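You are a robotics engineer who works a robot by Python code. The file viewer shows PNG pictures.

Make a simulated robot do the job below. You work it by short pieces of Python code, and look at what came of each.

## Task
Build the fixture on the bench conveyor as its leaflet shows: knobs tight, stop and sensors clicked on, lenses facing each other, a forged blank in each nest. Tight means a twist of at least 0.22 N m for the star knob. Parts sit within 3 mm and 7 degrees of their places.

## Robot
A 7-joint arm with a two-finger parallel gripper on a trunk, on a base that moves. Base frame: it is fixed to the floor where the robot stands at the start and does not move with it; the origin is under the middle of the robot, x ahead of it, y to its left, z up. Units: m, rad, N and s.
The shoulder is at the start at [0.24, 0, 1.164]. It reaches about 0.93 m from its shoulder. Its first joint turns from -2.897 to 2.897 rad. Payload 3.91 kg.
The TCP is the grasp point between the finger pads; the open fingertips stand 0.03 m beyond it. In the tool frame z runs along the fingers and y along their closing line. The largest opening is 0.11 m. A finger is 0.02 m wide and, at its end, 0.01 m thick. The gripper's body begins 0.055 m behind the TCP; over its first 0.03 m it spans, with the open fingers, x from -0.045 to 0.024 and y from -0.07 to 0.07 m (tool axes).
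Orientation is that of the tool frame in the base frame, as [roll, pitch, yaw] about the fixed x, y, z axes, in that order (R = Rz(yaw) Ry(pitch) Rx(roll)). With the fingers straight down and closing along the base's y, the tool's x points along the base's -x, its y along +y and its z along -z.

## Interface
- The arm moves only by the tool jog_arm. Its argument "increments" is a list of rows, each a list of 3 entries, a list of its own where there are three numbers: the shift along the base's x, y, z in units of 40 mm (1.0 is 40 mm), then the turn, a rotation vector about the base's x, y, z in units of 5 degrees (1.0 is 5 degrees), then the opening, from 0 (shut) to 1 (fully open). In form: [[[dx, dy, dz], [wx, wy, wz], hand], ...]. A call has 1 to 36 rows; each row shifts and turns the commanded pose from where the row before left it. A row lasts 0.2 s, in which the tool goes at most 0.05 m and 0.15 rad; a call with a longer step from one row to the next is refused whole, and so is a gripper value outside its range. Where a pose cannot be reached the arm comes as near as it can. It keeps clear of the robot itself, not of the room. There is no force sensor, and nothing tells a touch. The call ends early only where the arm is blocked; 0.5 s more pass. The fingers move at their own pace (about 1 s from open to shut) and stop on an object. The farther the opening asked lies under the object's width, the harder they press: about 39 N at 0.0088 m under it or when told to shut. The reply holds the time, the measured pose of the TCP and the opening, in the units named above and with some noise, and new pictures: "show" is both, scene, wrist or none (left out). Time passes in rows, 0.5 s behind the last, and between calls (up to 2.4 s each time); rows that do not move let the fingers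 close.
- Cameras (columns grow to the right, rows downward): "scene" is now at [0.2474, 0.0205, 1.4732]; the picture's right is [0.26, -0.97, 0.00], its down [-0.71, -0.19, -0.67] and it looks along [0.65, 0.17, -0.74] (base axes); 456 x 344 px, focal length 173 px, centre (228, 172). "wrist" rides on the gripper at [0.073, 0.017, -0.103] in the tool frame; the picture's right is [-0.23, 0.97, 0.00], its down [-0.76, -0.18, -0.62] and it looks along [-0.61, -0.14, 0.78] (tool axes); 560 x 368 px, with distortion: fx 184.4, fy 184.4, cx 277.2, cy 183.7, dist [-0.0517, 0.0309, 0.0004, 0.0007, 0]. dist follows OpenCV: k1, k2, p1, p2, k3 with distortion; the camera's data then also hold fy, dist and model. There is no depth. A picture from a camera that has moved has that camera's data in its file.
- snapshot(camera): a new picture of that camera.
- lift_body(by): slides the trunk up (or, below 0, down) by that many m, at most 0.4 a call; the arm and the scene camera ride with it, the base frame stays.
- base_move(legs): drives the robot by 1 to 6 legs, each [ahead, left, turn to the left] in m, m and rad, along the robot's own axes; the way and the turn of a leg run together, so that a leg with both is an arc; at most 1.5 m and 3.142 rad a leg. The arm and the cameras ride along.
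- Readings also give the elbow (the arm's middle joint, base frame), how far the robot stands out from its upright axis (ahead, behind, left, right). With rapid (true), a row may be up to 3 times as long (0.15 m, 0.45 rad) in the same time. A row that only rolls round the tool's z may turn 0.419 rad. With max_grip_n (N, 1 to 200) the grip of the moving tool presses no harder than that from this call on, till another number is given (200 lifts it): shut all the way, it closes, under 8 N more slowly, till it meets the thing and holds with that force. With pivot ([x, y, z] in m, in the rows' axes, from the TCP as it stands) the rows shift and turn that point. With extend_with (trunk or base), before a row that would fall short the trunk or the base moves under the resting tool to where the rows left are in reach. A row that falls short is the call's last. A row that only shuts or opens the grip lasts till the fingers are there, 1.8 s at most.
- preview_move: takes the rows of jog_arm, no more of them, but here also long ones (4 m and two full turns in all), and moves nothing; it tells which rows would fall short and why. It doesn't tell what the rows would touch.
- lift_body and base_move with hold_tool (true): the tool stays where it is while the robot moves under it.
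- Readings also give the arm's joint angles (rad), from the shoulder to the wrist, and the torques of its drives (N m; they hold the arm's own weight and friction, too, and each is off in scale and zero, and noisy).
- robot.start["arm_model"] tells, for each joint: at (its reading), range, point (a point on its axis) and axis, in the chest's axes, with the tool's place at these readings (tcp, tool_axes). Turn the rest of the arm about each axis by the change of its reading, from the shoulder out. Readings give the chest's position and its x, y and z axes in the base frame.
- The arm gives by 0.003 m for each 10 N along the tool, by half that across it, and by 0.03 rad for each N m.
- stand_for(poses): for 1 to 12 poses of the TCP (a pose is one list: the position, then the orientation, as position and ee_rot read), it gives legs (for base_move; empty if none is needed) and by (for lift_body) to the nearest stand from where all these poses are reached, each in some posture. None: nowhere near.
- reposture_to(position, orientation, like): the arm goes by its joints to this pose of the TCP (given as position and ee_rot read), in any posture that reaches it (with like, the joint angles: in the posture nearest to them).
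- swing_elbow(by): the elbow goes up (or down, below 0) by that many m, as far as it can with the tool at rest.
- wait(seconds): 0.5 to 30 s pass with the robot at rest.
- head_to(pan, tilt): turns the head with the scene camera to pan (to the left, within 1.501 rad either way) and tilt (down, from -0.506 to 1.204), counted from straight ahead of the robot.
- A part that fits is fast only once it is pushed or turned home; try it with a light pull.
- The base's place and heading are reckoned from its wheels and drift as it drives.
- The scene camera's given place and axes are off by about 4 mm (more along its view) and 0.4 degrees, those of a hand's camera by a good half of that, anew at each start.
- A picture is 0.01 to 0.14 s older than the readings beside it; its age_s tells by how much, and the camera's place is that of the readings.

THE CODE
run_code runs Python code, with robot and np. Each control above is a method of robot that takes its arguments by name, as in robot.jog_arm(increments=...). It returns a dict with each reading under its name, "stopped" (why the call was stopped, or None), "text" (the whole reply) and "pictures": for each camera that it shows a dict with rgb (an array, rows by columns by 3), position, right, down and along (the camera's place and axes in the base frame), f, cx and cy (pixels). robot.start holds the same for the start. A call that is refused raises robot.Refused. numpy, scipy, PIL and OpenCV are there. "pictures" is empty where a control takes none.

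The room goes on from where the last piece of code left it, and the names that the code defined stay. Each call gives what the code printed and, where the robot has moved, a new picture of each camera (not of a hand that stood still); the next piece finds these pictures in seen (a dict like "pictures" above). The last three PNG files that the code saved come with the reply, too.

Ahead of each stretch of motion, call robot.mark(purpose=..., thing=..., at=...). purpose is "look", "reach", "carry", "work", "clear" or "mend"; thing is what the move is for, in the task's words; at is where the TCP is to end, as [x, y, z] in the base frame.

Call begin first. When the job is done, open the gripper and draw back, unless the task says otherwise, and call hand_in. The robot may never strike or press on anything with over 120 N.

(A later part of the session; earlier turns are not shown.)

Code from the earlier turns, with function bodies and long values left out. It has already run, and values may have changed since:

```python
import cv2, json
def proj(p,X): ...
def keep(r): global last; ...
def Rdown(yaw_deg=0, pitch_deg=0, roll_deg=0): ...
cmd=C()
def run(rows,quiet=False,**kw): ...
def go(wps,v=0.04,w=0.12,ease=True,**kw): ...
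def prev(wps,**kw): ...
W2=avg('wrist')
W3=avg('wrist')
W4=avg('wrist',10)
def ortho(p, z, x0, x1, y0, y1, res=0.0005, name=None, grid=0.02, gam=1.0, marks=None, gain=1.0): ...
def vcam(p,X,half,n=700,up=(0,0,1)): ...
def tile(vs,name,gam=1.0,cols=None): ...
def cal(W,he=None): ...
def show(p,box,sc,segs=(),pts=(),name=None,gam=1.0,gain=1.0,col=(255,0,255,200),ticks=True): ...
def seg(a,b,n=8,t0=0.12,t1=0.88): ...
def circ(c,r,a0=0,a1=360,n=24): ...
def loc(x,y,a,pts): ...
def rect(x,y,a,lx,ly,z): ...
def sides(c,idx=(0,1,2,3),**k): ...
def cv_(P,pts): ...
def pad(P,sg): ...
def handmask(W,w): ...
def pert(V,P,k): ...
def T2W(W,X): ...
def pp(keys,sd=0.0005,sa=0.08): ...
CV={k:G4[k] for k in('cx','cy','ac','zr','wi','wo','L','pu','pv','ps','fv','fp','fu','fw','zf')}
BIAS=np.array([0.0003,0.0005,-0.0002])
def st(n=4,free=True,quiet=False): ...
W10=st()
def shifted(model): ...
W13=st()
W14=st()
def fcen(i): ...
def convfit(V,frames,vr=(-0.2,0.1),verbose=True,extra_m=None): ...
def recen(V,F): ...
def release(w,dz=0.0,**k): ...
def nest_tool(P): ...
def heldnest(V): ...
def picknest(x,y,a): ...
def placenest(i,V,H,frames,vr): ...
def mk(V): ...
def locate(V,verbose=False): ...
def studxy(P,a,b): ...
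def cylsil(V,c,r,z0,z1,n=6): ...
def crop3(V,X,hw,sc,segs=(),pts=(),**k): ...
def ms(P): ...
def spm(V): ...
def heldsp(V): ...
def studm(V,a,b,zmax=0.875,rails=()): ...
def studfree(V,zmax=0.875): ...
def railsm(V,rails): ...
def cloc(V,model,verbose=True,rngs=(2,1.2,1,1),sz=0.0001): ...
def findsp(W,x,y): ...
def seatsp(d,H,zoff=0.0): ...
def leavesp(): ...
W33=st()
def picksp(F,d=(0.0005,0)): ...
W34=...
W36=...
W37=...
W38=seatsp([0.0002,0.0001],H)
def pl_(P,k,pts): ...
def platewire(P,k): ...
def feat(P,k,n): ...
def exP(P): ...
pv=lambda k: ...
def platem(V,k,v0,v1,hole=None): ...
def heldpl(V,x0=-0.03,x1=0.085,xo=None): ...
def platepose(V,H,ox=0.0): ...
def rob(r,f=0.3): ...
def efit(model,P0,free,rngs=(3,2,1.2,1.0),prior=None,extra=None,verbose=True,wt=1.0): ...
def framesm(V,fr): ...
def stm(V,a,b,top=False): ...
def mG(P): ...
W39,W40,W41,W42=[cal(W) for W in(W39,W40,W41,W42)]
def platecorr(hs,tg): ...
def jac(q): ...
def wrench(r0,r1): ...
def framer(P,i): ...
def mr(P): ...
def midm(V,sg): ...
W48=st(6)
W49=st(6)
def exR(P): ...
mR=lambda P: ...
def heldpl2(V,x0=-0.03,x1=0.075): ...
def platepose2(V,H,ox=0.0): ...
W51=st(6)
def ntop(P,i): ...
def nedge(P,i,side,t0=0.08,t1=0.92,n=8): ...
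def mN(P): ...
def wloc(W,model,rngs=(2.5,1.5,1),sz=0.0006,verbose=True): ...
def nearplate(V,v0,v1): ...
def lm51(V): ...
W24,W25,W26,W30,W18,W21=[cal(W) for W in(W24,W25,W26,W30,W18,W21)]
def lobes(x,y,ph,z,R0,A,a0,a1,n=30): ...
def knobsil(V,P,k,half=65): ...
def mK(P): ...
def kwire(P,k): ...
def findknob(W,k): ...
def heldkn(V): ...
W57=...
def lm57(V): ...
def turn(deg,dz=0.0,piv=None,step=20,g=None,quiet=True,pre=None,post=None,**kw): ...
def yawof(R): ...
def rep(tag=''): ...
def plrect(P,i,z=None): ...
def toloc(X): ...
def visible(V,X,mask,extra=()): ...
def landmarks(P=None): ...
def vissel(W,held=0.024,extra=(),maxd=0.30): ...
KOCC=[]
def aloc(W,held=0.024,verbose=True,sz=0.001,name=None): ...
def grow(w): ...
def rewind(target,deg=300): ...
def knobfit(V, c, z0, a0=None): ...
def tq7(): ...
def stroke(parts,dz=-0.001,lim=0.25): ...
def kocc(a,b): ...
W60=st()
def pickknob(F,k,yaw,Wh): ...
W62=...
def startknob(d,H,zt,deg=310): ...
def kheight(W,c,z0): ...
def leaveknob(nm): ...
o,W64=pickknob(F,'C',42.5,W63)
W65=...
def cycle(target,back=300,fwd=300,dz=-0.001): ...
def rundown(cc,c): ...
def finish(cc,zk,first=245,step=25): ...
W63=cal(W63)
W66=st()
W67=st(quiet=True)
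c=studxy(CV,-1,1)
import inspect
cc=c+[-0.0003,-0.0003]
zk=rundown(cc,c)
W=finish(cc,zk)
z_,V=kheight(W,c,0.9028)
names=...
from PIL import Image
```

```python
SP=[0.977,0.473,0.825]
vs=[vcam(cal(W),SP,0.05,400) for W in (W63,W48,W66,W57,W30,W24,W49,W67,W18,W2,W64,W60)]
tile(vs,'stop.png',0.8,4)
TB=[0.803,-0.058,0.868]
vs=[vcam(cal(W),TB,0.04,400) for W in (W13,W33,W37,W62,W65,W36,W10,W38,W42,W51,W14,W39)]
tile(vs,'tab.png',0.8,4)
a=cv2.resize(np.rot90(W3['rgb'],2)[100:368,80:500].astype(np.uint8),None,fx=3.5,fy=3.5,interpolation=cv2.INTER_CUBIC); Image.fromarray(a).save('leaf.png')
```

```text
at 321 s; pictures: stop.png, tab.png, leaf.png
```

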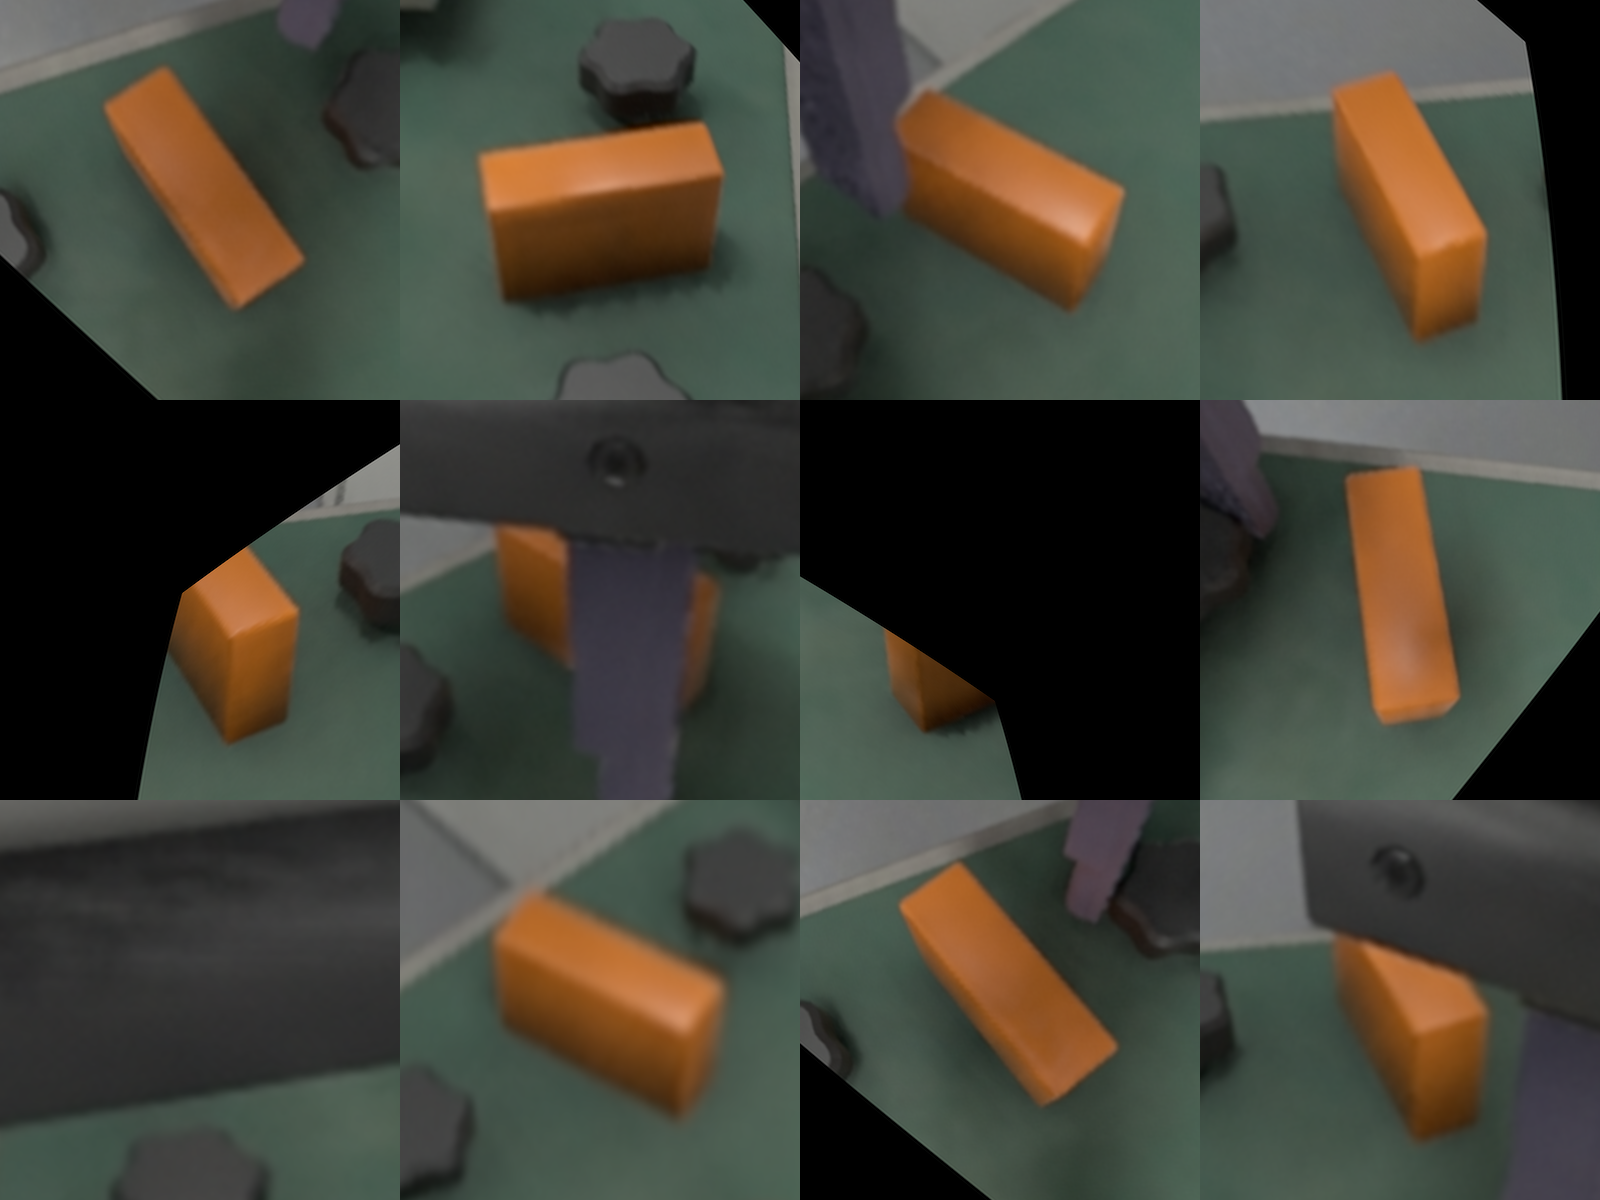

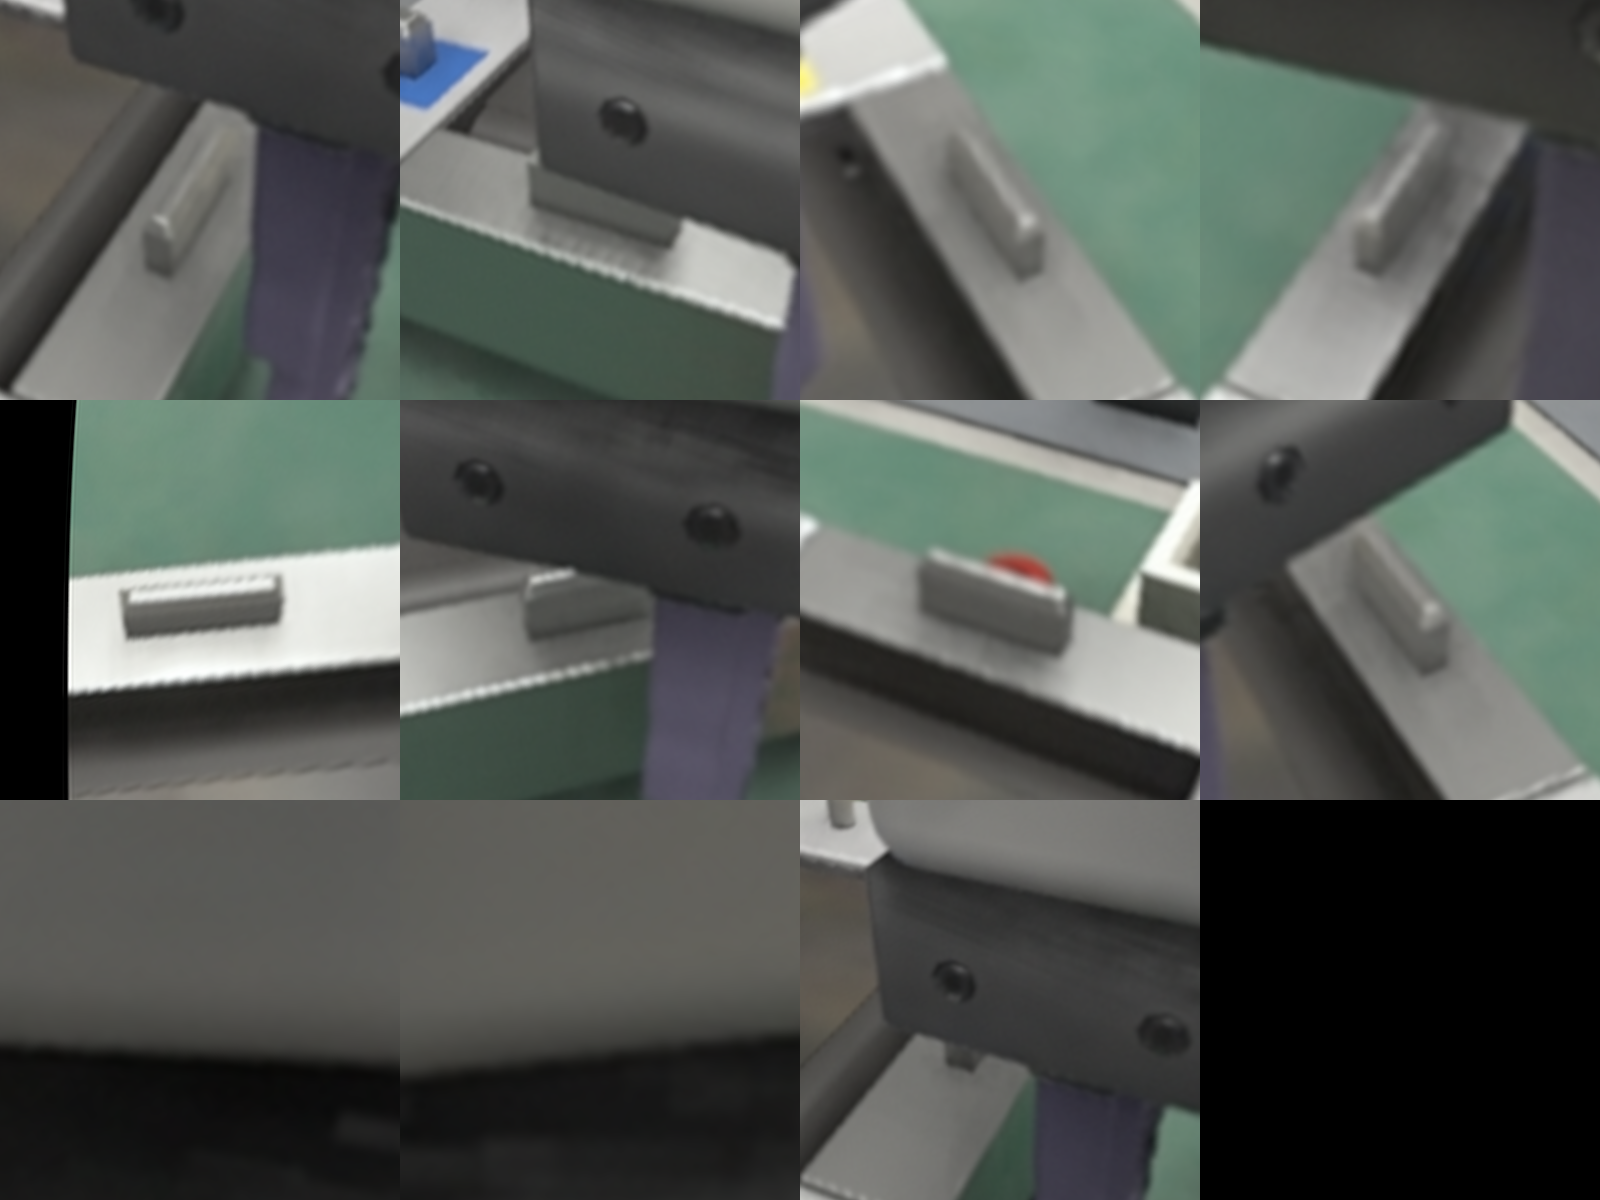

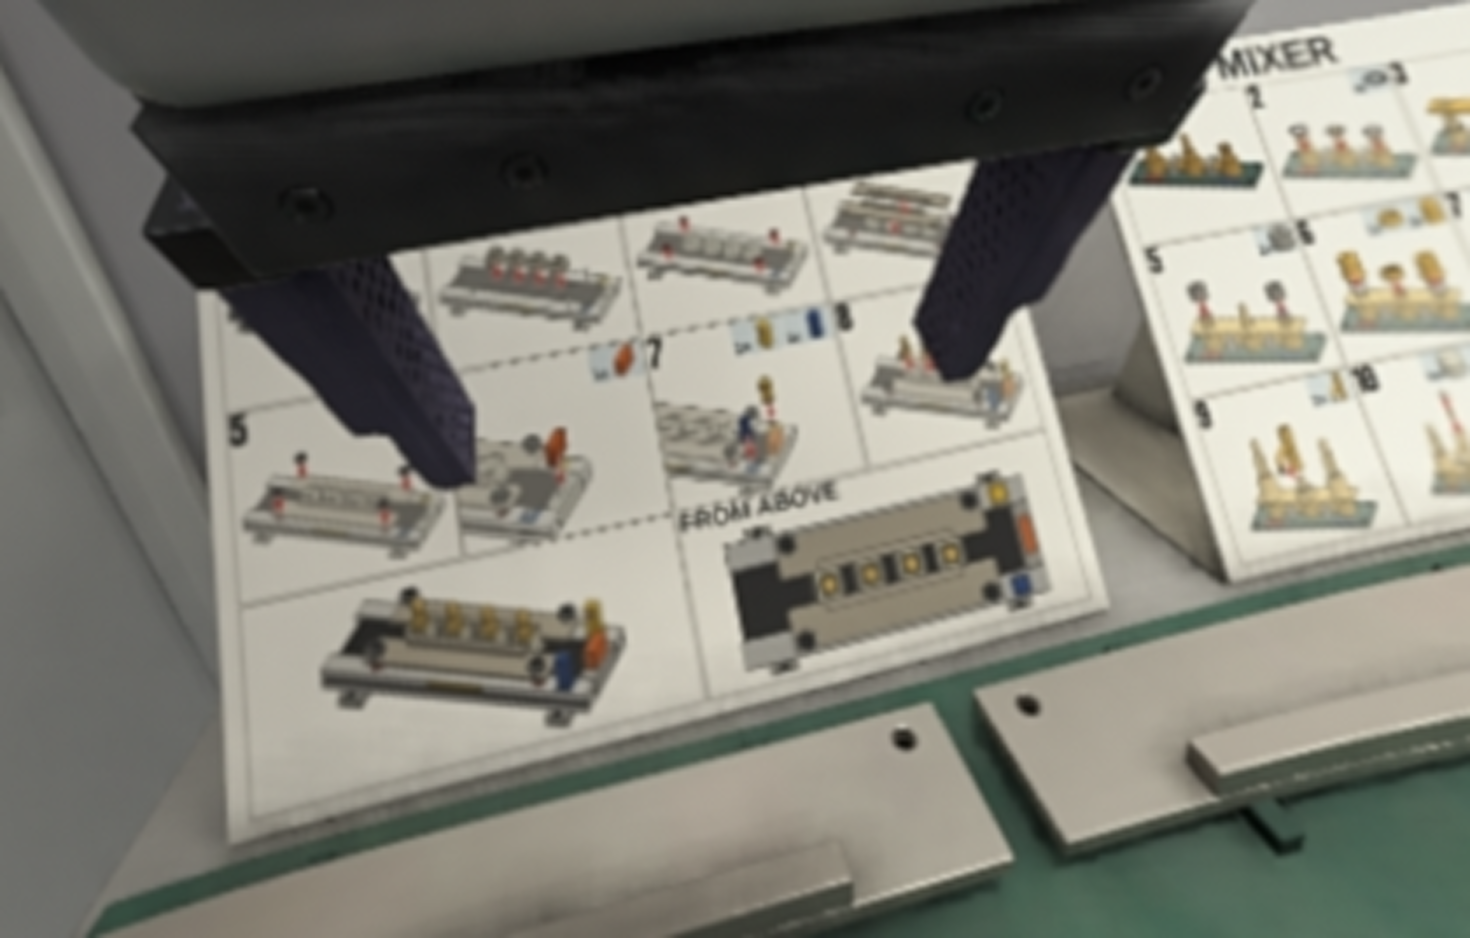

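```python
def boxsil(o,C8):
    # C8: 4 bottom then 4 top corners (rect order). returns list of index pairs of silhouette edges
    F=[(0,1,2,3),(4,5,6,7),(0,1,5,4),(1,2,6,5),(2,3,7,6),(3,0,4,7)]; cen=C8.mean(0); E={}
    for f in F:
        fc=C8[list(f)].mean(0); n=np.cross(C8[f[1]]-C8[f[0]],C8[f[3]]-C8[f[0]]); n*=np.sign(n@(fc-cen)); vis=n@(o-fc)>0
        for i in range(4): E.setdefault(tuple(sorted((f[i],f[(i+1)%4]))),[]).append(vis)
    return [e for e,v in E.items() if v[0]!=v[1]]
def box8(x,y,a,lx,ly,z0,z1): return np.vstack([rect(x,y,a,lx,ly,z0),rect(x,y,a,lx,ly,z1)])
def silsel(V,C8,mask=None,n=10,minlen=4,skip=None):
    out=[]
    for e in boxsil(V['position'],C8):
        s=seg(C8[e[0]],C8[e[1]],n); uv=proj(V,s)
        if np.linalg.norm(uv[0]-uv[-1])<minlen: continue
        u=uv.round().astype(int); ok=(u[:,0]>=4)&(u[:,0]<556)&(u[:,1]>=4)&(u[:,1]<364)
        if mask is not None: ok[ok]&=mask[u[ok,1],u[ok,0]]>0
        if skip is not None: ok&=~skip(s)
        idx=np.flatnonzero(ok)
        if len(idx)>=4:
            g=max(np.split(idx,np.flatnonzero(np.diff(idx)>1)+1),key=len)
            if len(g)>=4: out.append((e,g))
    return out
def silpts(C8,sel,n=10): return [seg(C8[e[0]],C8[e[1]],n)[g] for e,g in sel]
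OW=(1,-0.5,-0.5)
S_={'x':0.977,'y':0.473,'a':13.5,'lx':0.018,'ly':0.054,'zt':0.843,'zb':0.801}
sb=lambda P:box8(P['x'],P['y'],P['a'],P['lx'],P['ly'],P['zb'],P['zt'])
VS=[cal(W) for W in (W63,W48,W66,W30,W67,W64,W60)]+[aloc(W57,verbose=False)]
def fitbox(VS,P0,boxf,free,wv,rngs=(5,3,2,1.2),sg=0.0007):
    P=dict(P0)
    for it in range(2):
        sels=[silsel(V,boxf(P),handmask(V,V['raw']['open'])) for V in VS]
        PR=pp([str(i) for i in range(len(VS))],sg,0.05) if len(VS)>1 else {}
        P.update({k:P.get(k,0.) for k in PR})
        mod=lambda Q:[(pert(V,Q,str(i)),s,'edge',wv) for i,V in enumerate(VS) for s in silpts(boxf(Q),sels[i])]
        P=efit(mod,P,free+list(PR),rngs=rngs if it==0 else (1.5,1),prior=PR,verbose=it==1)
    return P,[pert(V,P,str(i)) for i,V in enumerate(VS)],sels
ST,VV,sels=fitbox(VS,S_,sb,['x','y','a','lx','ly','zt'],OW)
print(ST['_res'])
ims=[]
for V,s in zip(VV,sels):
    v=vcam(V,[ST['x'],ST['y'],0.825],0.05,400); ims.append(show(v,(0,0,400,400),1,silpts(sb(ST),s),gam=0.8))
tile(ims,'stop.png',1,4)
```

```text
rms 0.15 n 417 | x 0.9783(0.3), y 0.4741(0.3), a 14.38(0.09), lx 0.0174(0.1), ly 0.0556(0.1), zt 0.8401(0.2)
[0.1, 0.06, 0.09, -0.1, -0.05, -0.11, 0.1, -0.1, -0.04, 0.0, 0.0, -0.01, -0.11, -0.1, -0.0, 0.1, -0.28, -0.0, 0.12, 0.39, 0.49, 0.69, 0.1, 0.33, -0.2, 0.19, 0.03, 0.2, -0.08, 0.2, -0.07, -0.0, -0.12, 0.0, 0.05, 0.11, 0.1, -0.05]
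at 321 s; pictures: stop.png
```

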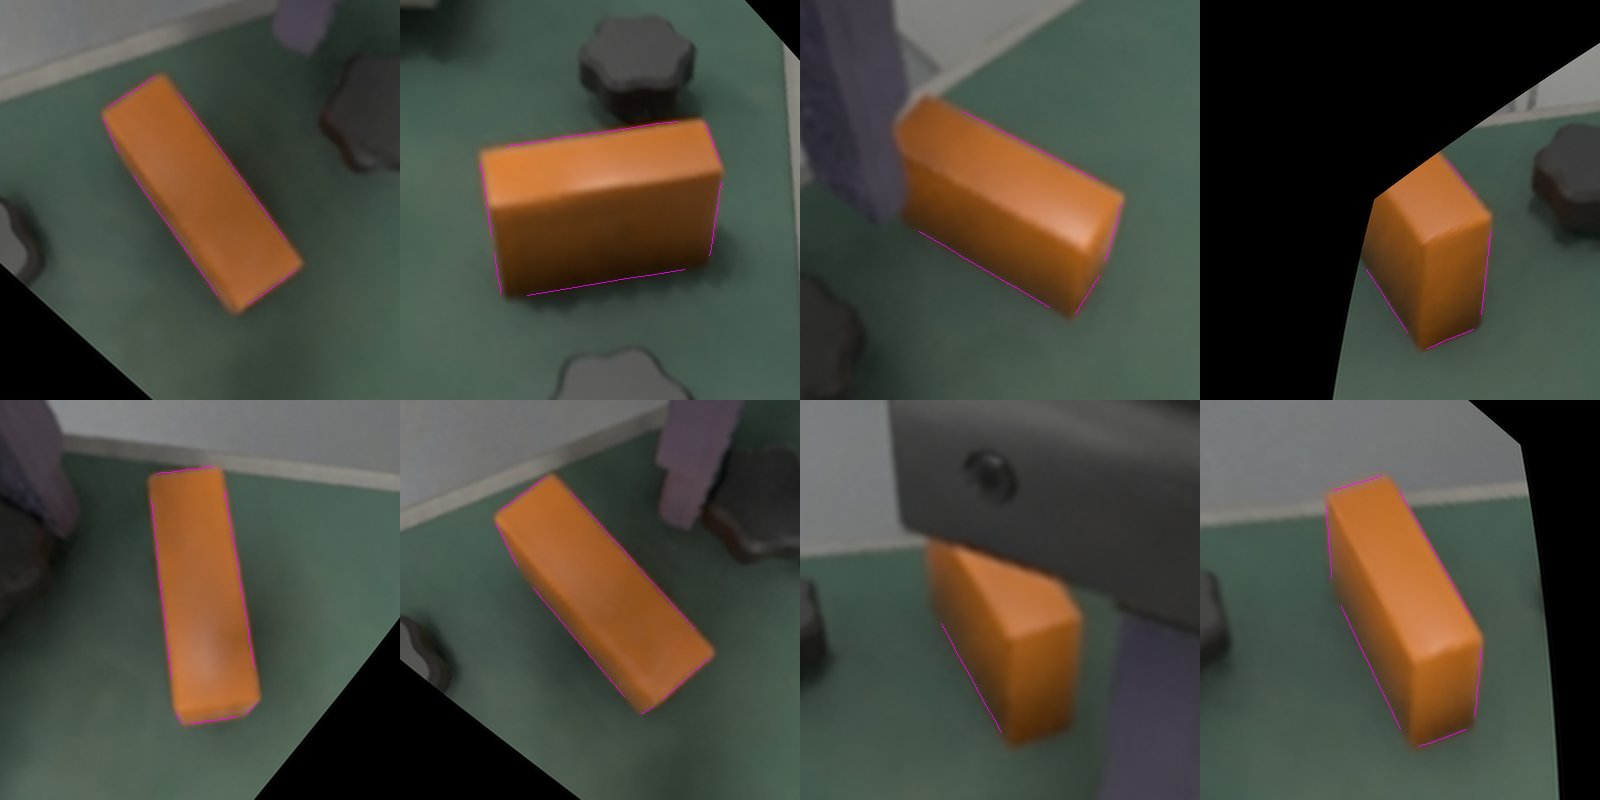

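```python
def rloc(W,held=0.03,maxd=0.30):
    # localise against rails and pads only
    W=cal(W); sel=[(j,g) for j,g in vissel(W,held,(),maxd) if j<24]; L=landmarks()
    mod=lambda V:[(V,L[j][0][g],*L[j][1:]) for j,g in sel]
    V=wloc(W,mod,rngs=(2.5,1.5,1),sz=0.001,verbose=False); print(len(sel),((V['tp']-W['tp'])*1e3).round(1)); return V
VT=[rloc(W) for W in (W13,W33,W37,W36,W10,W38)]+[aloc(cal(W62)),aloc(cal(W65))]
TBp={'u':0.,'v':-0.2335,'lu':0.032,'lv':0.0065,'zb':0.8615,'zt':0.874}
def tb(P):
    c_=cv_(CV,[[P['u'],P['v'],0]])[0]; return box8(c_[0],c_[1],CV['ac'],P['lu'],P['lv'],P['zb'],P['zt'])
def edges8(C): return [C[[0,1,2,3,0]],C[[4,5,6,7,4]]]+[C[[i,i+4]] for i in range(4)]
def crossbar(v0,v1,z): return [cv_(CV,[[-0.05,v,z],[0.05,v,z]]) for v in(v0,v1)]
TB=cv_(CV,[[0,-0.2335,0.868]])[0]
ims=[show(vcam(V,TB,0.03,400),(0,0,400,400),1,edges8(tb(TBp))+crossbar(-0.245,-0.221,0.8615),gam=0.8) for V in VT]
tile(ims,'tab.png',1,4)
```

```text
6 [0.6 0.  0.1]
6 [-0.4  0.5 -0.4]
8 [0.5 0.  0.1]
6 [-0.3  0.4 -0.3]
9 [-0.1  0.5  0.2]
8 [ 1.3  0.8 -0.2]
  aloc n 15 15 mad 0.10 tcp [0.8768 0.025  0.9395] -cmd [ 0.2  0.4 -1.5]
  aloc n 21 21 mad 0.20 tcp [0.7365 0.0267 0.9413] -cmd [-0.4 -0.6  0.3]
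at 321 s; pictures: tab.png
```

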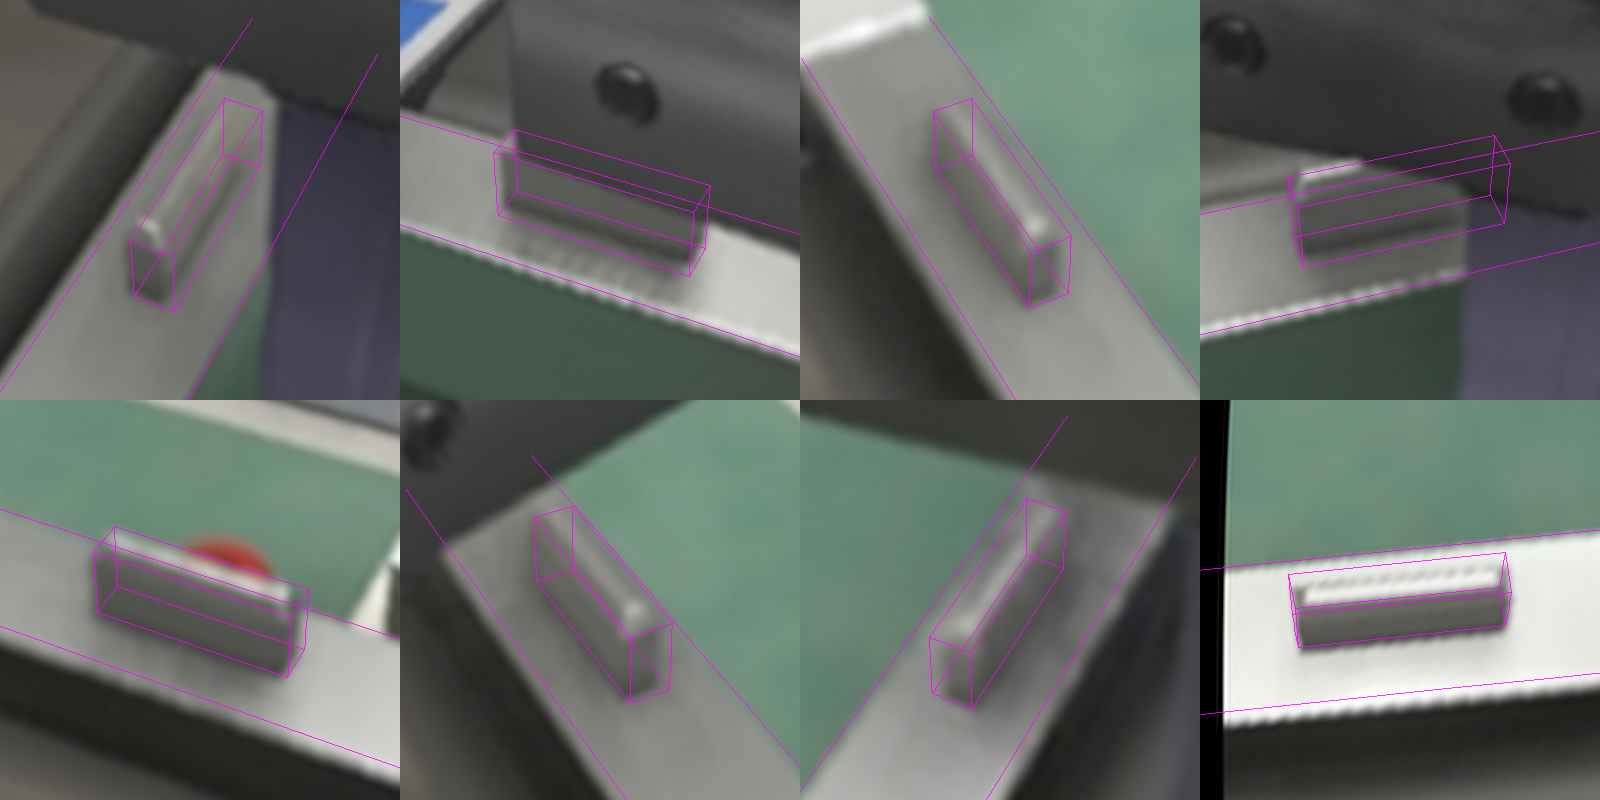

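```python
def tabmod(P):
    C=tb(dict(P,zt=P['zb']+0.011)); out=[]
    # corners 0:(+u,+v) 1:(+u,-v) 2:(-u,-v) 3:(-u,+v)
    def e(V,i,j,t0=0.15,t1=0.85,n=8): out.append((V,seg(C[i],C[j],n,t0,t1)))
    def cb(V,v,u0,u1): out.append((V,cv_(CV,np.c_[np.linspace(u0,u1,10),np.full(10,v),np.full(10,P['zb'])])))
    A=VT
    e(A[0],2,3);e(A[0],3,7);e(A[0],1,2,0.3,0.9); cb(A[0],P['v1'],-0.04,0.0); cb(A[0],P['v0'],-0.04,-0.02)
    e(A[1],1,5);e(A[1],3,7,0.4,0.9);e(A[1],0,4);e(A[1],1,2); cb(A[1],P['v0'],-0.03,0.03)
    e(A[2],2,3);e(A[2],2,6);e(A[2],0,3);e(A[2],0,4); cb(A[2],P['v0'],-0.04,0.03); cb(A[2],P['v1'],-0.04,0.03)
    e(A[3],3,7);e(A[3],1,2,0.4,0.9); cb(A[3],P['v0'],-0.04,0.0)
    e(A[4],0,4);e(A[4],0,3);e(A[4],2,6); cb(A[4],P['v1'],-0.03,0.03); cb(A[4],P['v0'],0.02,0.04)
    e(A[5],2,3);e(A[5],2,6);e(A[5],0,3); cb(A[5],P['v0'],-0.04,-0.02); cb(A[5],P['v1'],-0.04,0.02)
    e(A[6],0,1);e(A[6],1,5);e(A[6],0,3); cb(A[6],P['v0'],-0.01,0.04); cb(A[6],P['v1'],-0.01,0.04)
    e(A[7],0,3);e(A[7],0,4);e(A[7],3,7); cb(A[7],P['v0'],-0.02,0.03); cb(A[7],P['v1'],-0.02,0.03)
    return out
TBp=efit(tabmod,dict(TBp,v0=-0.245,v1=-0.2205),['u','v','lu','lv','zb','v0','v1'],rngs=(1.5,1.2,1)); print(TBp['_res'])
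TBp['zt']=0.8755
M=tabmod(TBp)
ims=[show(vcam(V,TB,0.03,400),(0,0,400,400),1,[m[1] for m in M if m[0] is V]+[cv_(CV,[[-0.014,TBp['v'],0.8755],[0.014,TBp['v'],0.8755]])],gam=0.8) for V in VT]
tile(ims,'tab.png',1,4)
ims=[vcam(V,cv_(CV,[[sg*0.0698,-0.2,0.868]])[0],0.022,400) for sg in(1,-1) for V in (VT[4],VT[2],VT[6],VT[7],VT[1],rloc(W34))]
tile(ims,'peg.png',0.8,4)
```

```text
rms 0.20 n 322 | u 0.0001(0.0), v -0.2319(0.0), lu 0.0314(0.1), lv 0.0058(0.1), zb 0.8612(0.1), v0 -0.2447(0.1), v1 -0.2192(0.1)
[-0.09, 0.18, 0.32, -0.09, 0.19, -0.41, 0.18, 0.51, -0.32, -0.81, -0.19, -0.18, 0.17, 0.33, 0.05, -0.09, 0.05, -0.17, -0.71, 0.24, 0.07, 0.0, 0.31, -0.1, -0.69, 0.02, 0.12, -0.0, -0.09, 0.05, 0.08, -0.28, 0.35, 0.11, 0.43, -0.15, -0.1, 0.2, -0.09]
7 [-0.6 -0.4  0.3]
7 [-0.6 -0.4  0.3]
at 321 s; pictures: tab.png, peg.png
```

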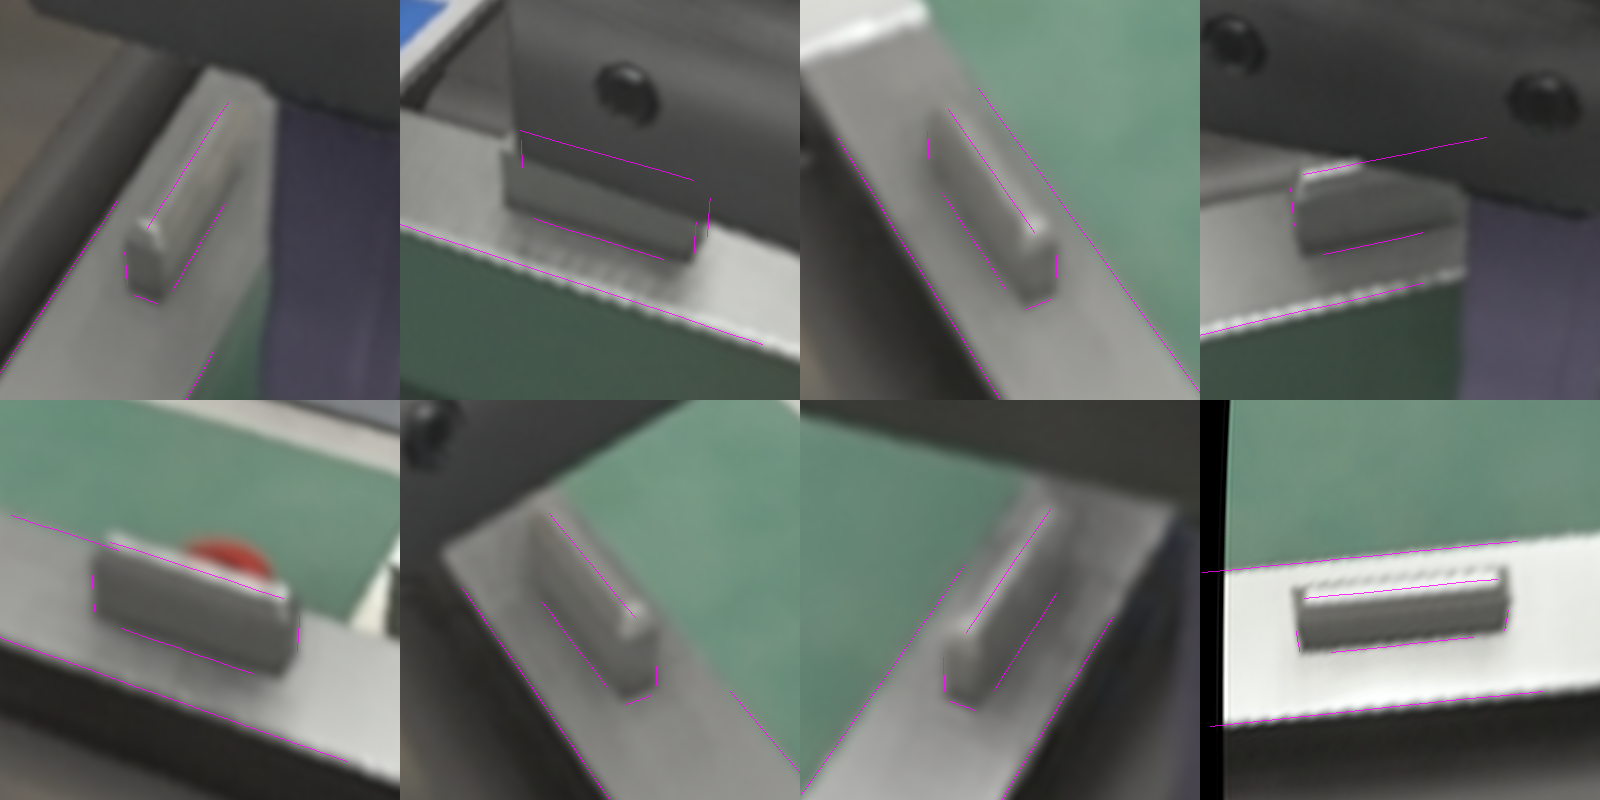

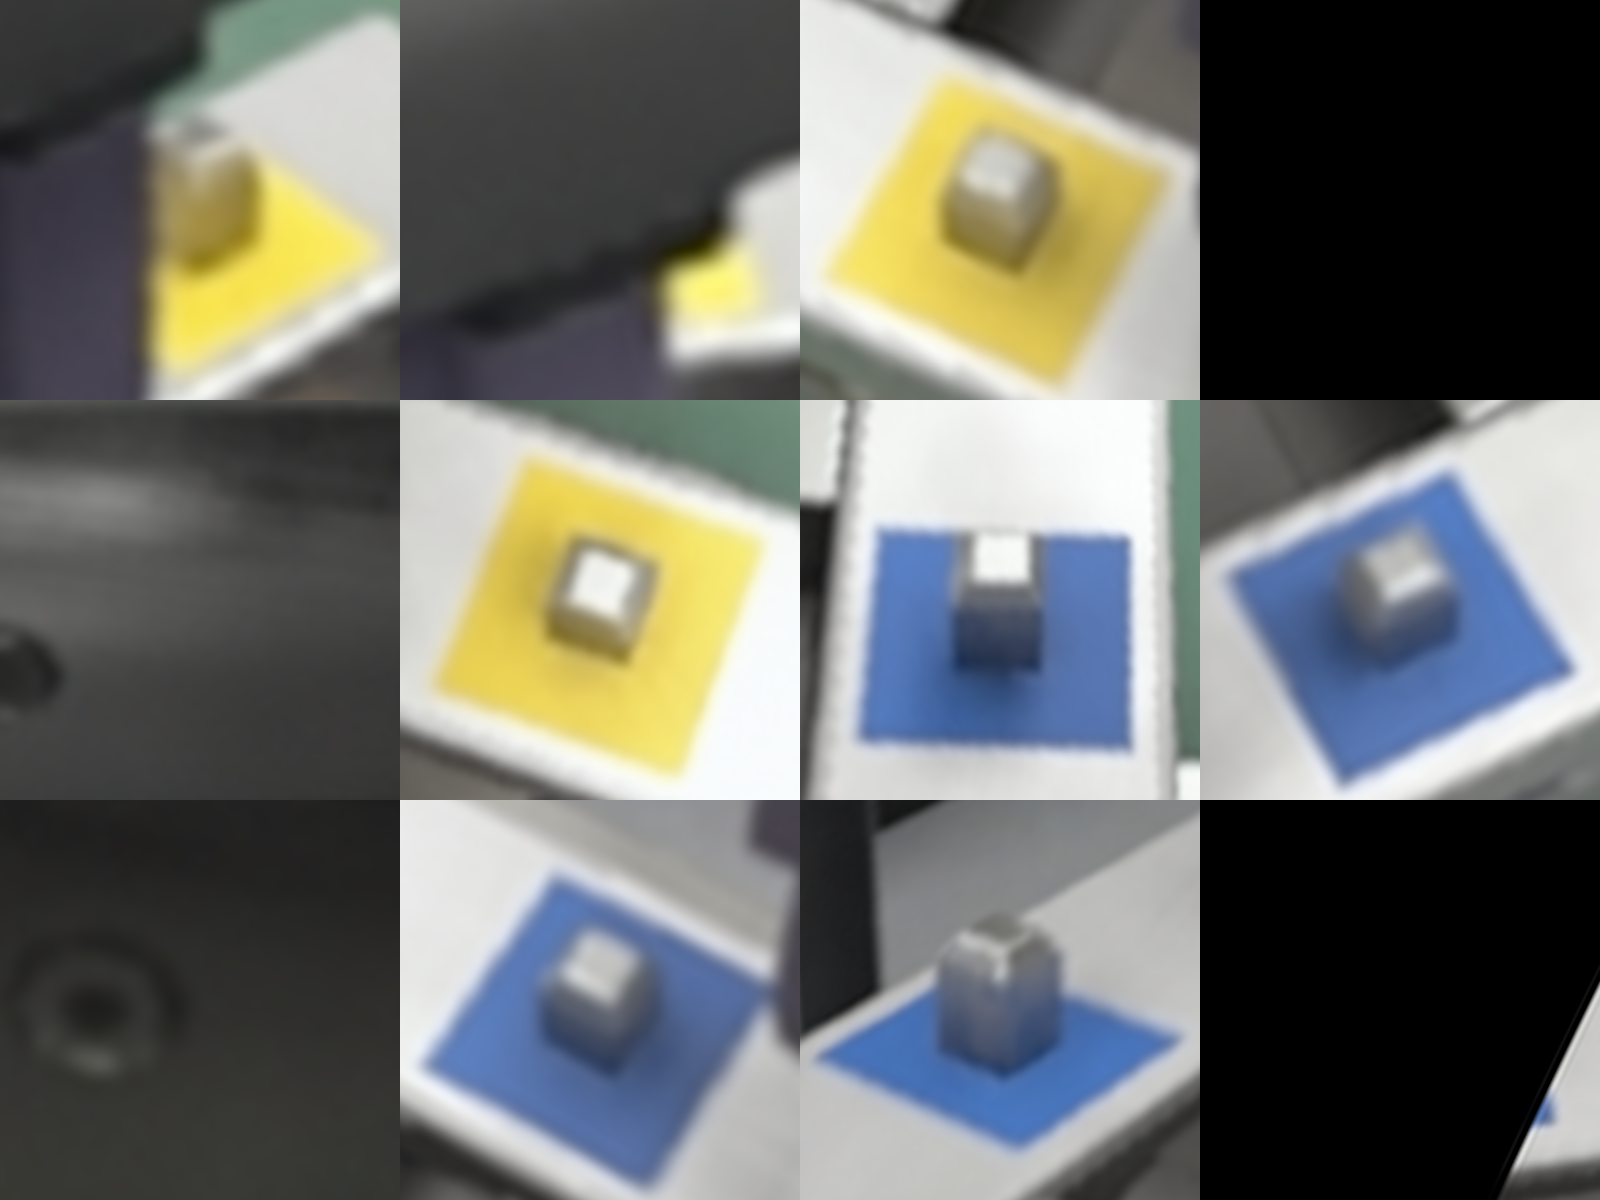

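```python
p=leaveknob('fourth star knob')
go([([p[0],p[1],0.948],None)],v=0.03,quiet=True)
tg=np.array([ST['x'],ST['y'],0.843])-BIAS; Rg=Rdown(ST['a']-90)
robot.mark(purpose='reach',thing='stop',at=tg.tolist())
wps=[([0.77,0.345,0.958],Rdown(-27),0.048),([0.93,0.45,0.95],Rdown(-68),0.046),([tg[0],tg[1],0.905],Rg,0.046),([tg[0],tg[1],0.875],Rg,0.046,0.03),(tg,Rg,0.046,0.018)]
print(prev(wps))
```

```text
every row is in reach
{'stopped': None, 'text': 'every row is in reach', 'every row is in reach': '', 'pictures': {}}
at 322 s; pictures: scene, wrist
```

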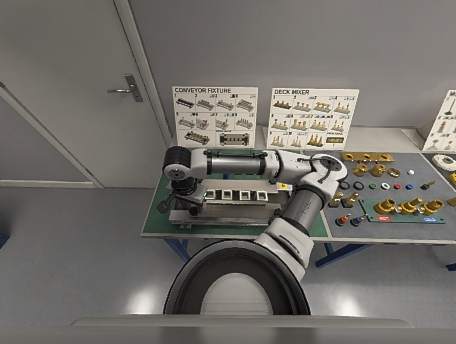

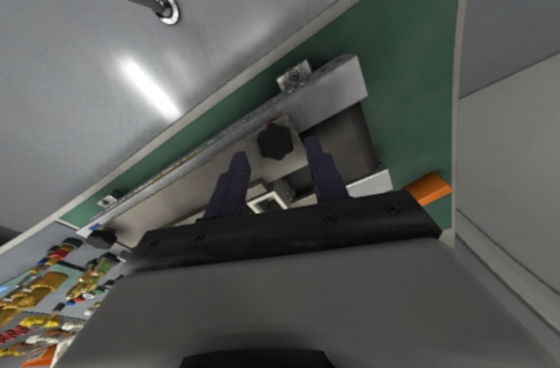

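```python
go(wps); W70=st(3)
V=W70; sel=silsel(V,sb(ST),handmask(V,V['raw']['open']))
Fq=efit(lambda P:[(V,s,'edge',OW) for s in silpts(sb(P),sel)],ST,['x','y','a'],rngs=(3,2,1))
print('stop in tool',(V['tR'].T@(np.array([Fq['x'],Fq['y'],Fq['zt']])-V['tp'])*1e3).round(1))
show(V,(190,70,370,230),6,edges8(sb(Fq)),name='a.png',gam=0.8)
```

```text
t 324.8 pos [0.9782 0.4718 0.8433] err mm [ 0.2 -1.8  0.1] rot err deg [-0.09 -0.12 -0.04] open 0.0463
   q [0.23, 1.34, -1.599, 1.414, 1.346, -1.508, 2.512] tq [-0.54, 16.59, 9.65, 1.69, 0.0, -0.14, 0.11] elb [0.8133, 0.1514, 1.0791] chz 1.1626
est [0.9783 0.4726 0.8431] cam-cmd [ 0.6 -2.2 -0.1] read-cmd [ 0.2 -1.8  0.1] rot [-0.07 -0.14  0.08]
rms 0.16 n 59 | x 0.9783(0.1), y 0.4725(0.1), a 14.39(0.18)
stop in tool [-0.1 -0.1  3. ]
at 325 s; pictures: scene, wrist, a.png
```

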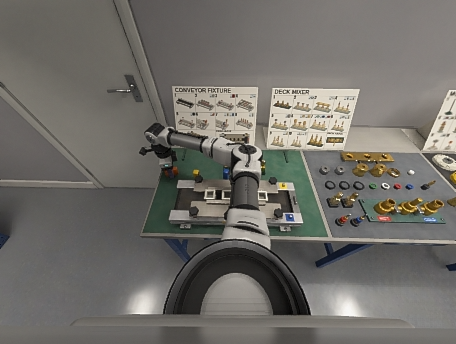

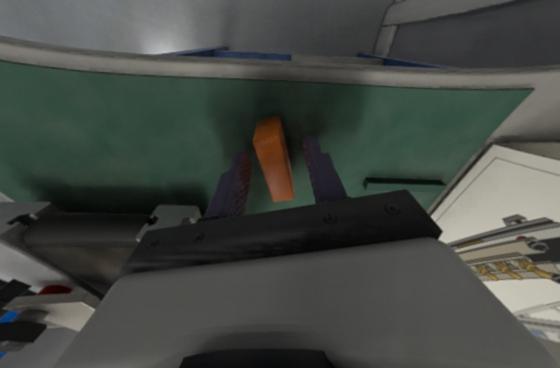

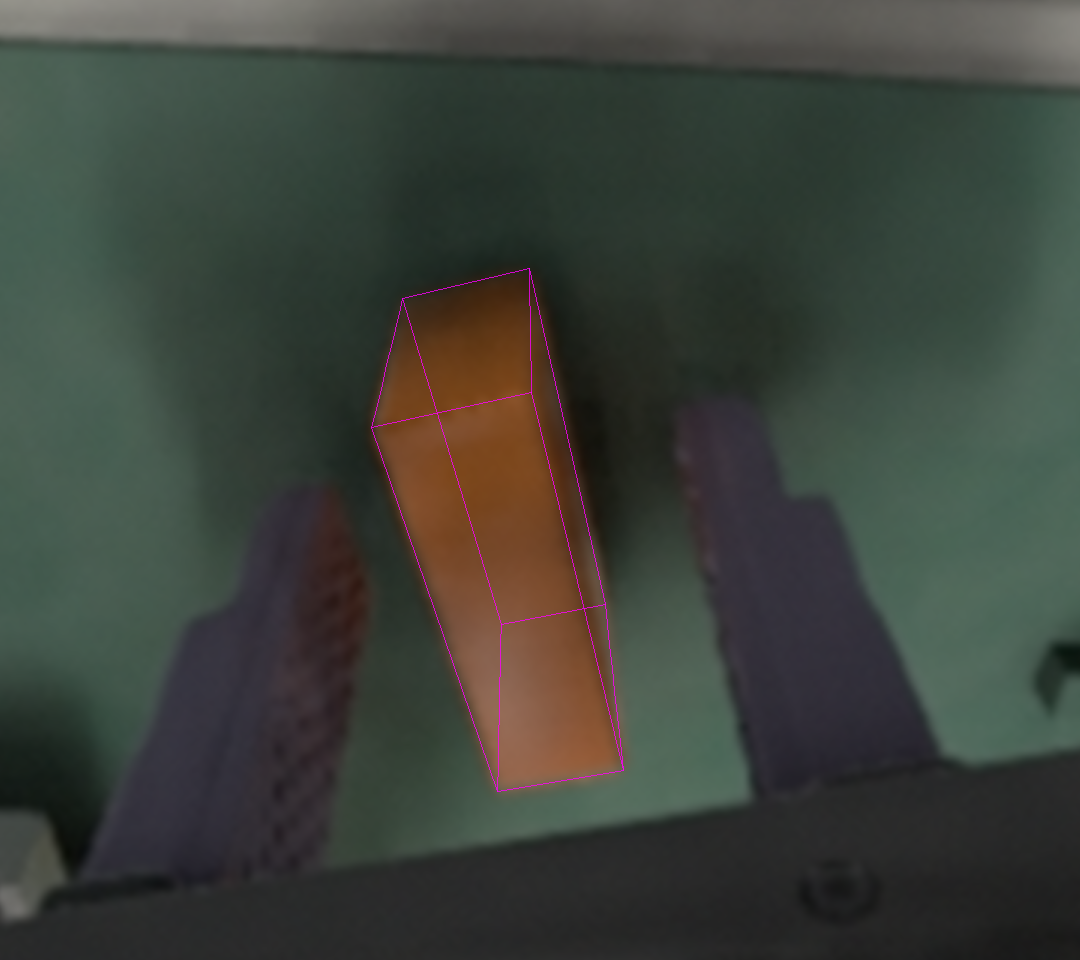

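```python
run([grow(0.0)],quiet=True); print('open',last['opening'])
tc=cv_(CV,[[0,-0.232,0]])[0][:2]; Rp=Rdown(CV['ac'])
robot.mark(purpose='carry',thing='stop',at=[float(tc[0]),float(tc[1]),0.903])
p=cmd.p.copy(); h=np.array([*tc,0.927])-BIAS
wps=[([p[0],p[1],0.87],None,None,0.03),([0.965,0.43,0.945],Rdown(-66)),([0.94,0.35,0.965],Rdown(-54)),([0.825,-0.02,0.965],Rdown(-4)),([h[0],h[1],0.952],Rp),(h,Rp,None,0.018)]
go(wps,v=0.045); W71=st(4); r_free=last
V=aloc(W71,held=0.032,name='b.png')
def heldbox(V,lx,ly,lz):
    def f(P): return T2W(V,box8(P['ox'],P['oy'],P['a'],lx,ly,P['oz']+lz,P['oz']))
    return f
hb=heldbox(V,ST['ly'],ST['lx'],0.0391); H0={'ox':0.,'oy':0.,'oz':0.003,'a':0.}
show(V,(190,70,370,230),6,edges8(hb(H0))+edges8(tb(TBp)),name='a.png',gam=0.8)
```

```text
open 0.0175
t 329.6 pos [ 0.8034 -0.0575  0.9279] err mm [ 0.3 -0.6  0.7] rot err deg [ 0.14 -0.29  0.21] open 0.0174
   q [1.689, 1.433, -1.571, 2.077, 1.45, -1.634, 0.396] tq [-1.14, 11.83, 9.26, 1.17, 0.0, -0.02, 0.11] elb [0.4558, -0.1605, 1.113] chz 1.1627
est [ 0.803  -0.0574  0.9271] cam-cmd [-0.9 -1.6 -0.9] read-cmd [ 0.3 -0.6  0.7] rot [ 0.13 -0.2   0.35]
  aloc n 18 18 mad 0.17 tcp [ 0.8036 -0.0574  0.9267] -cmd [ 0.6 -0.5 -0.5]
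at 330 s; pictures: scene, wrist, b.png, a.png
```

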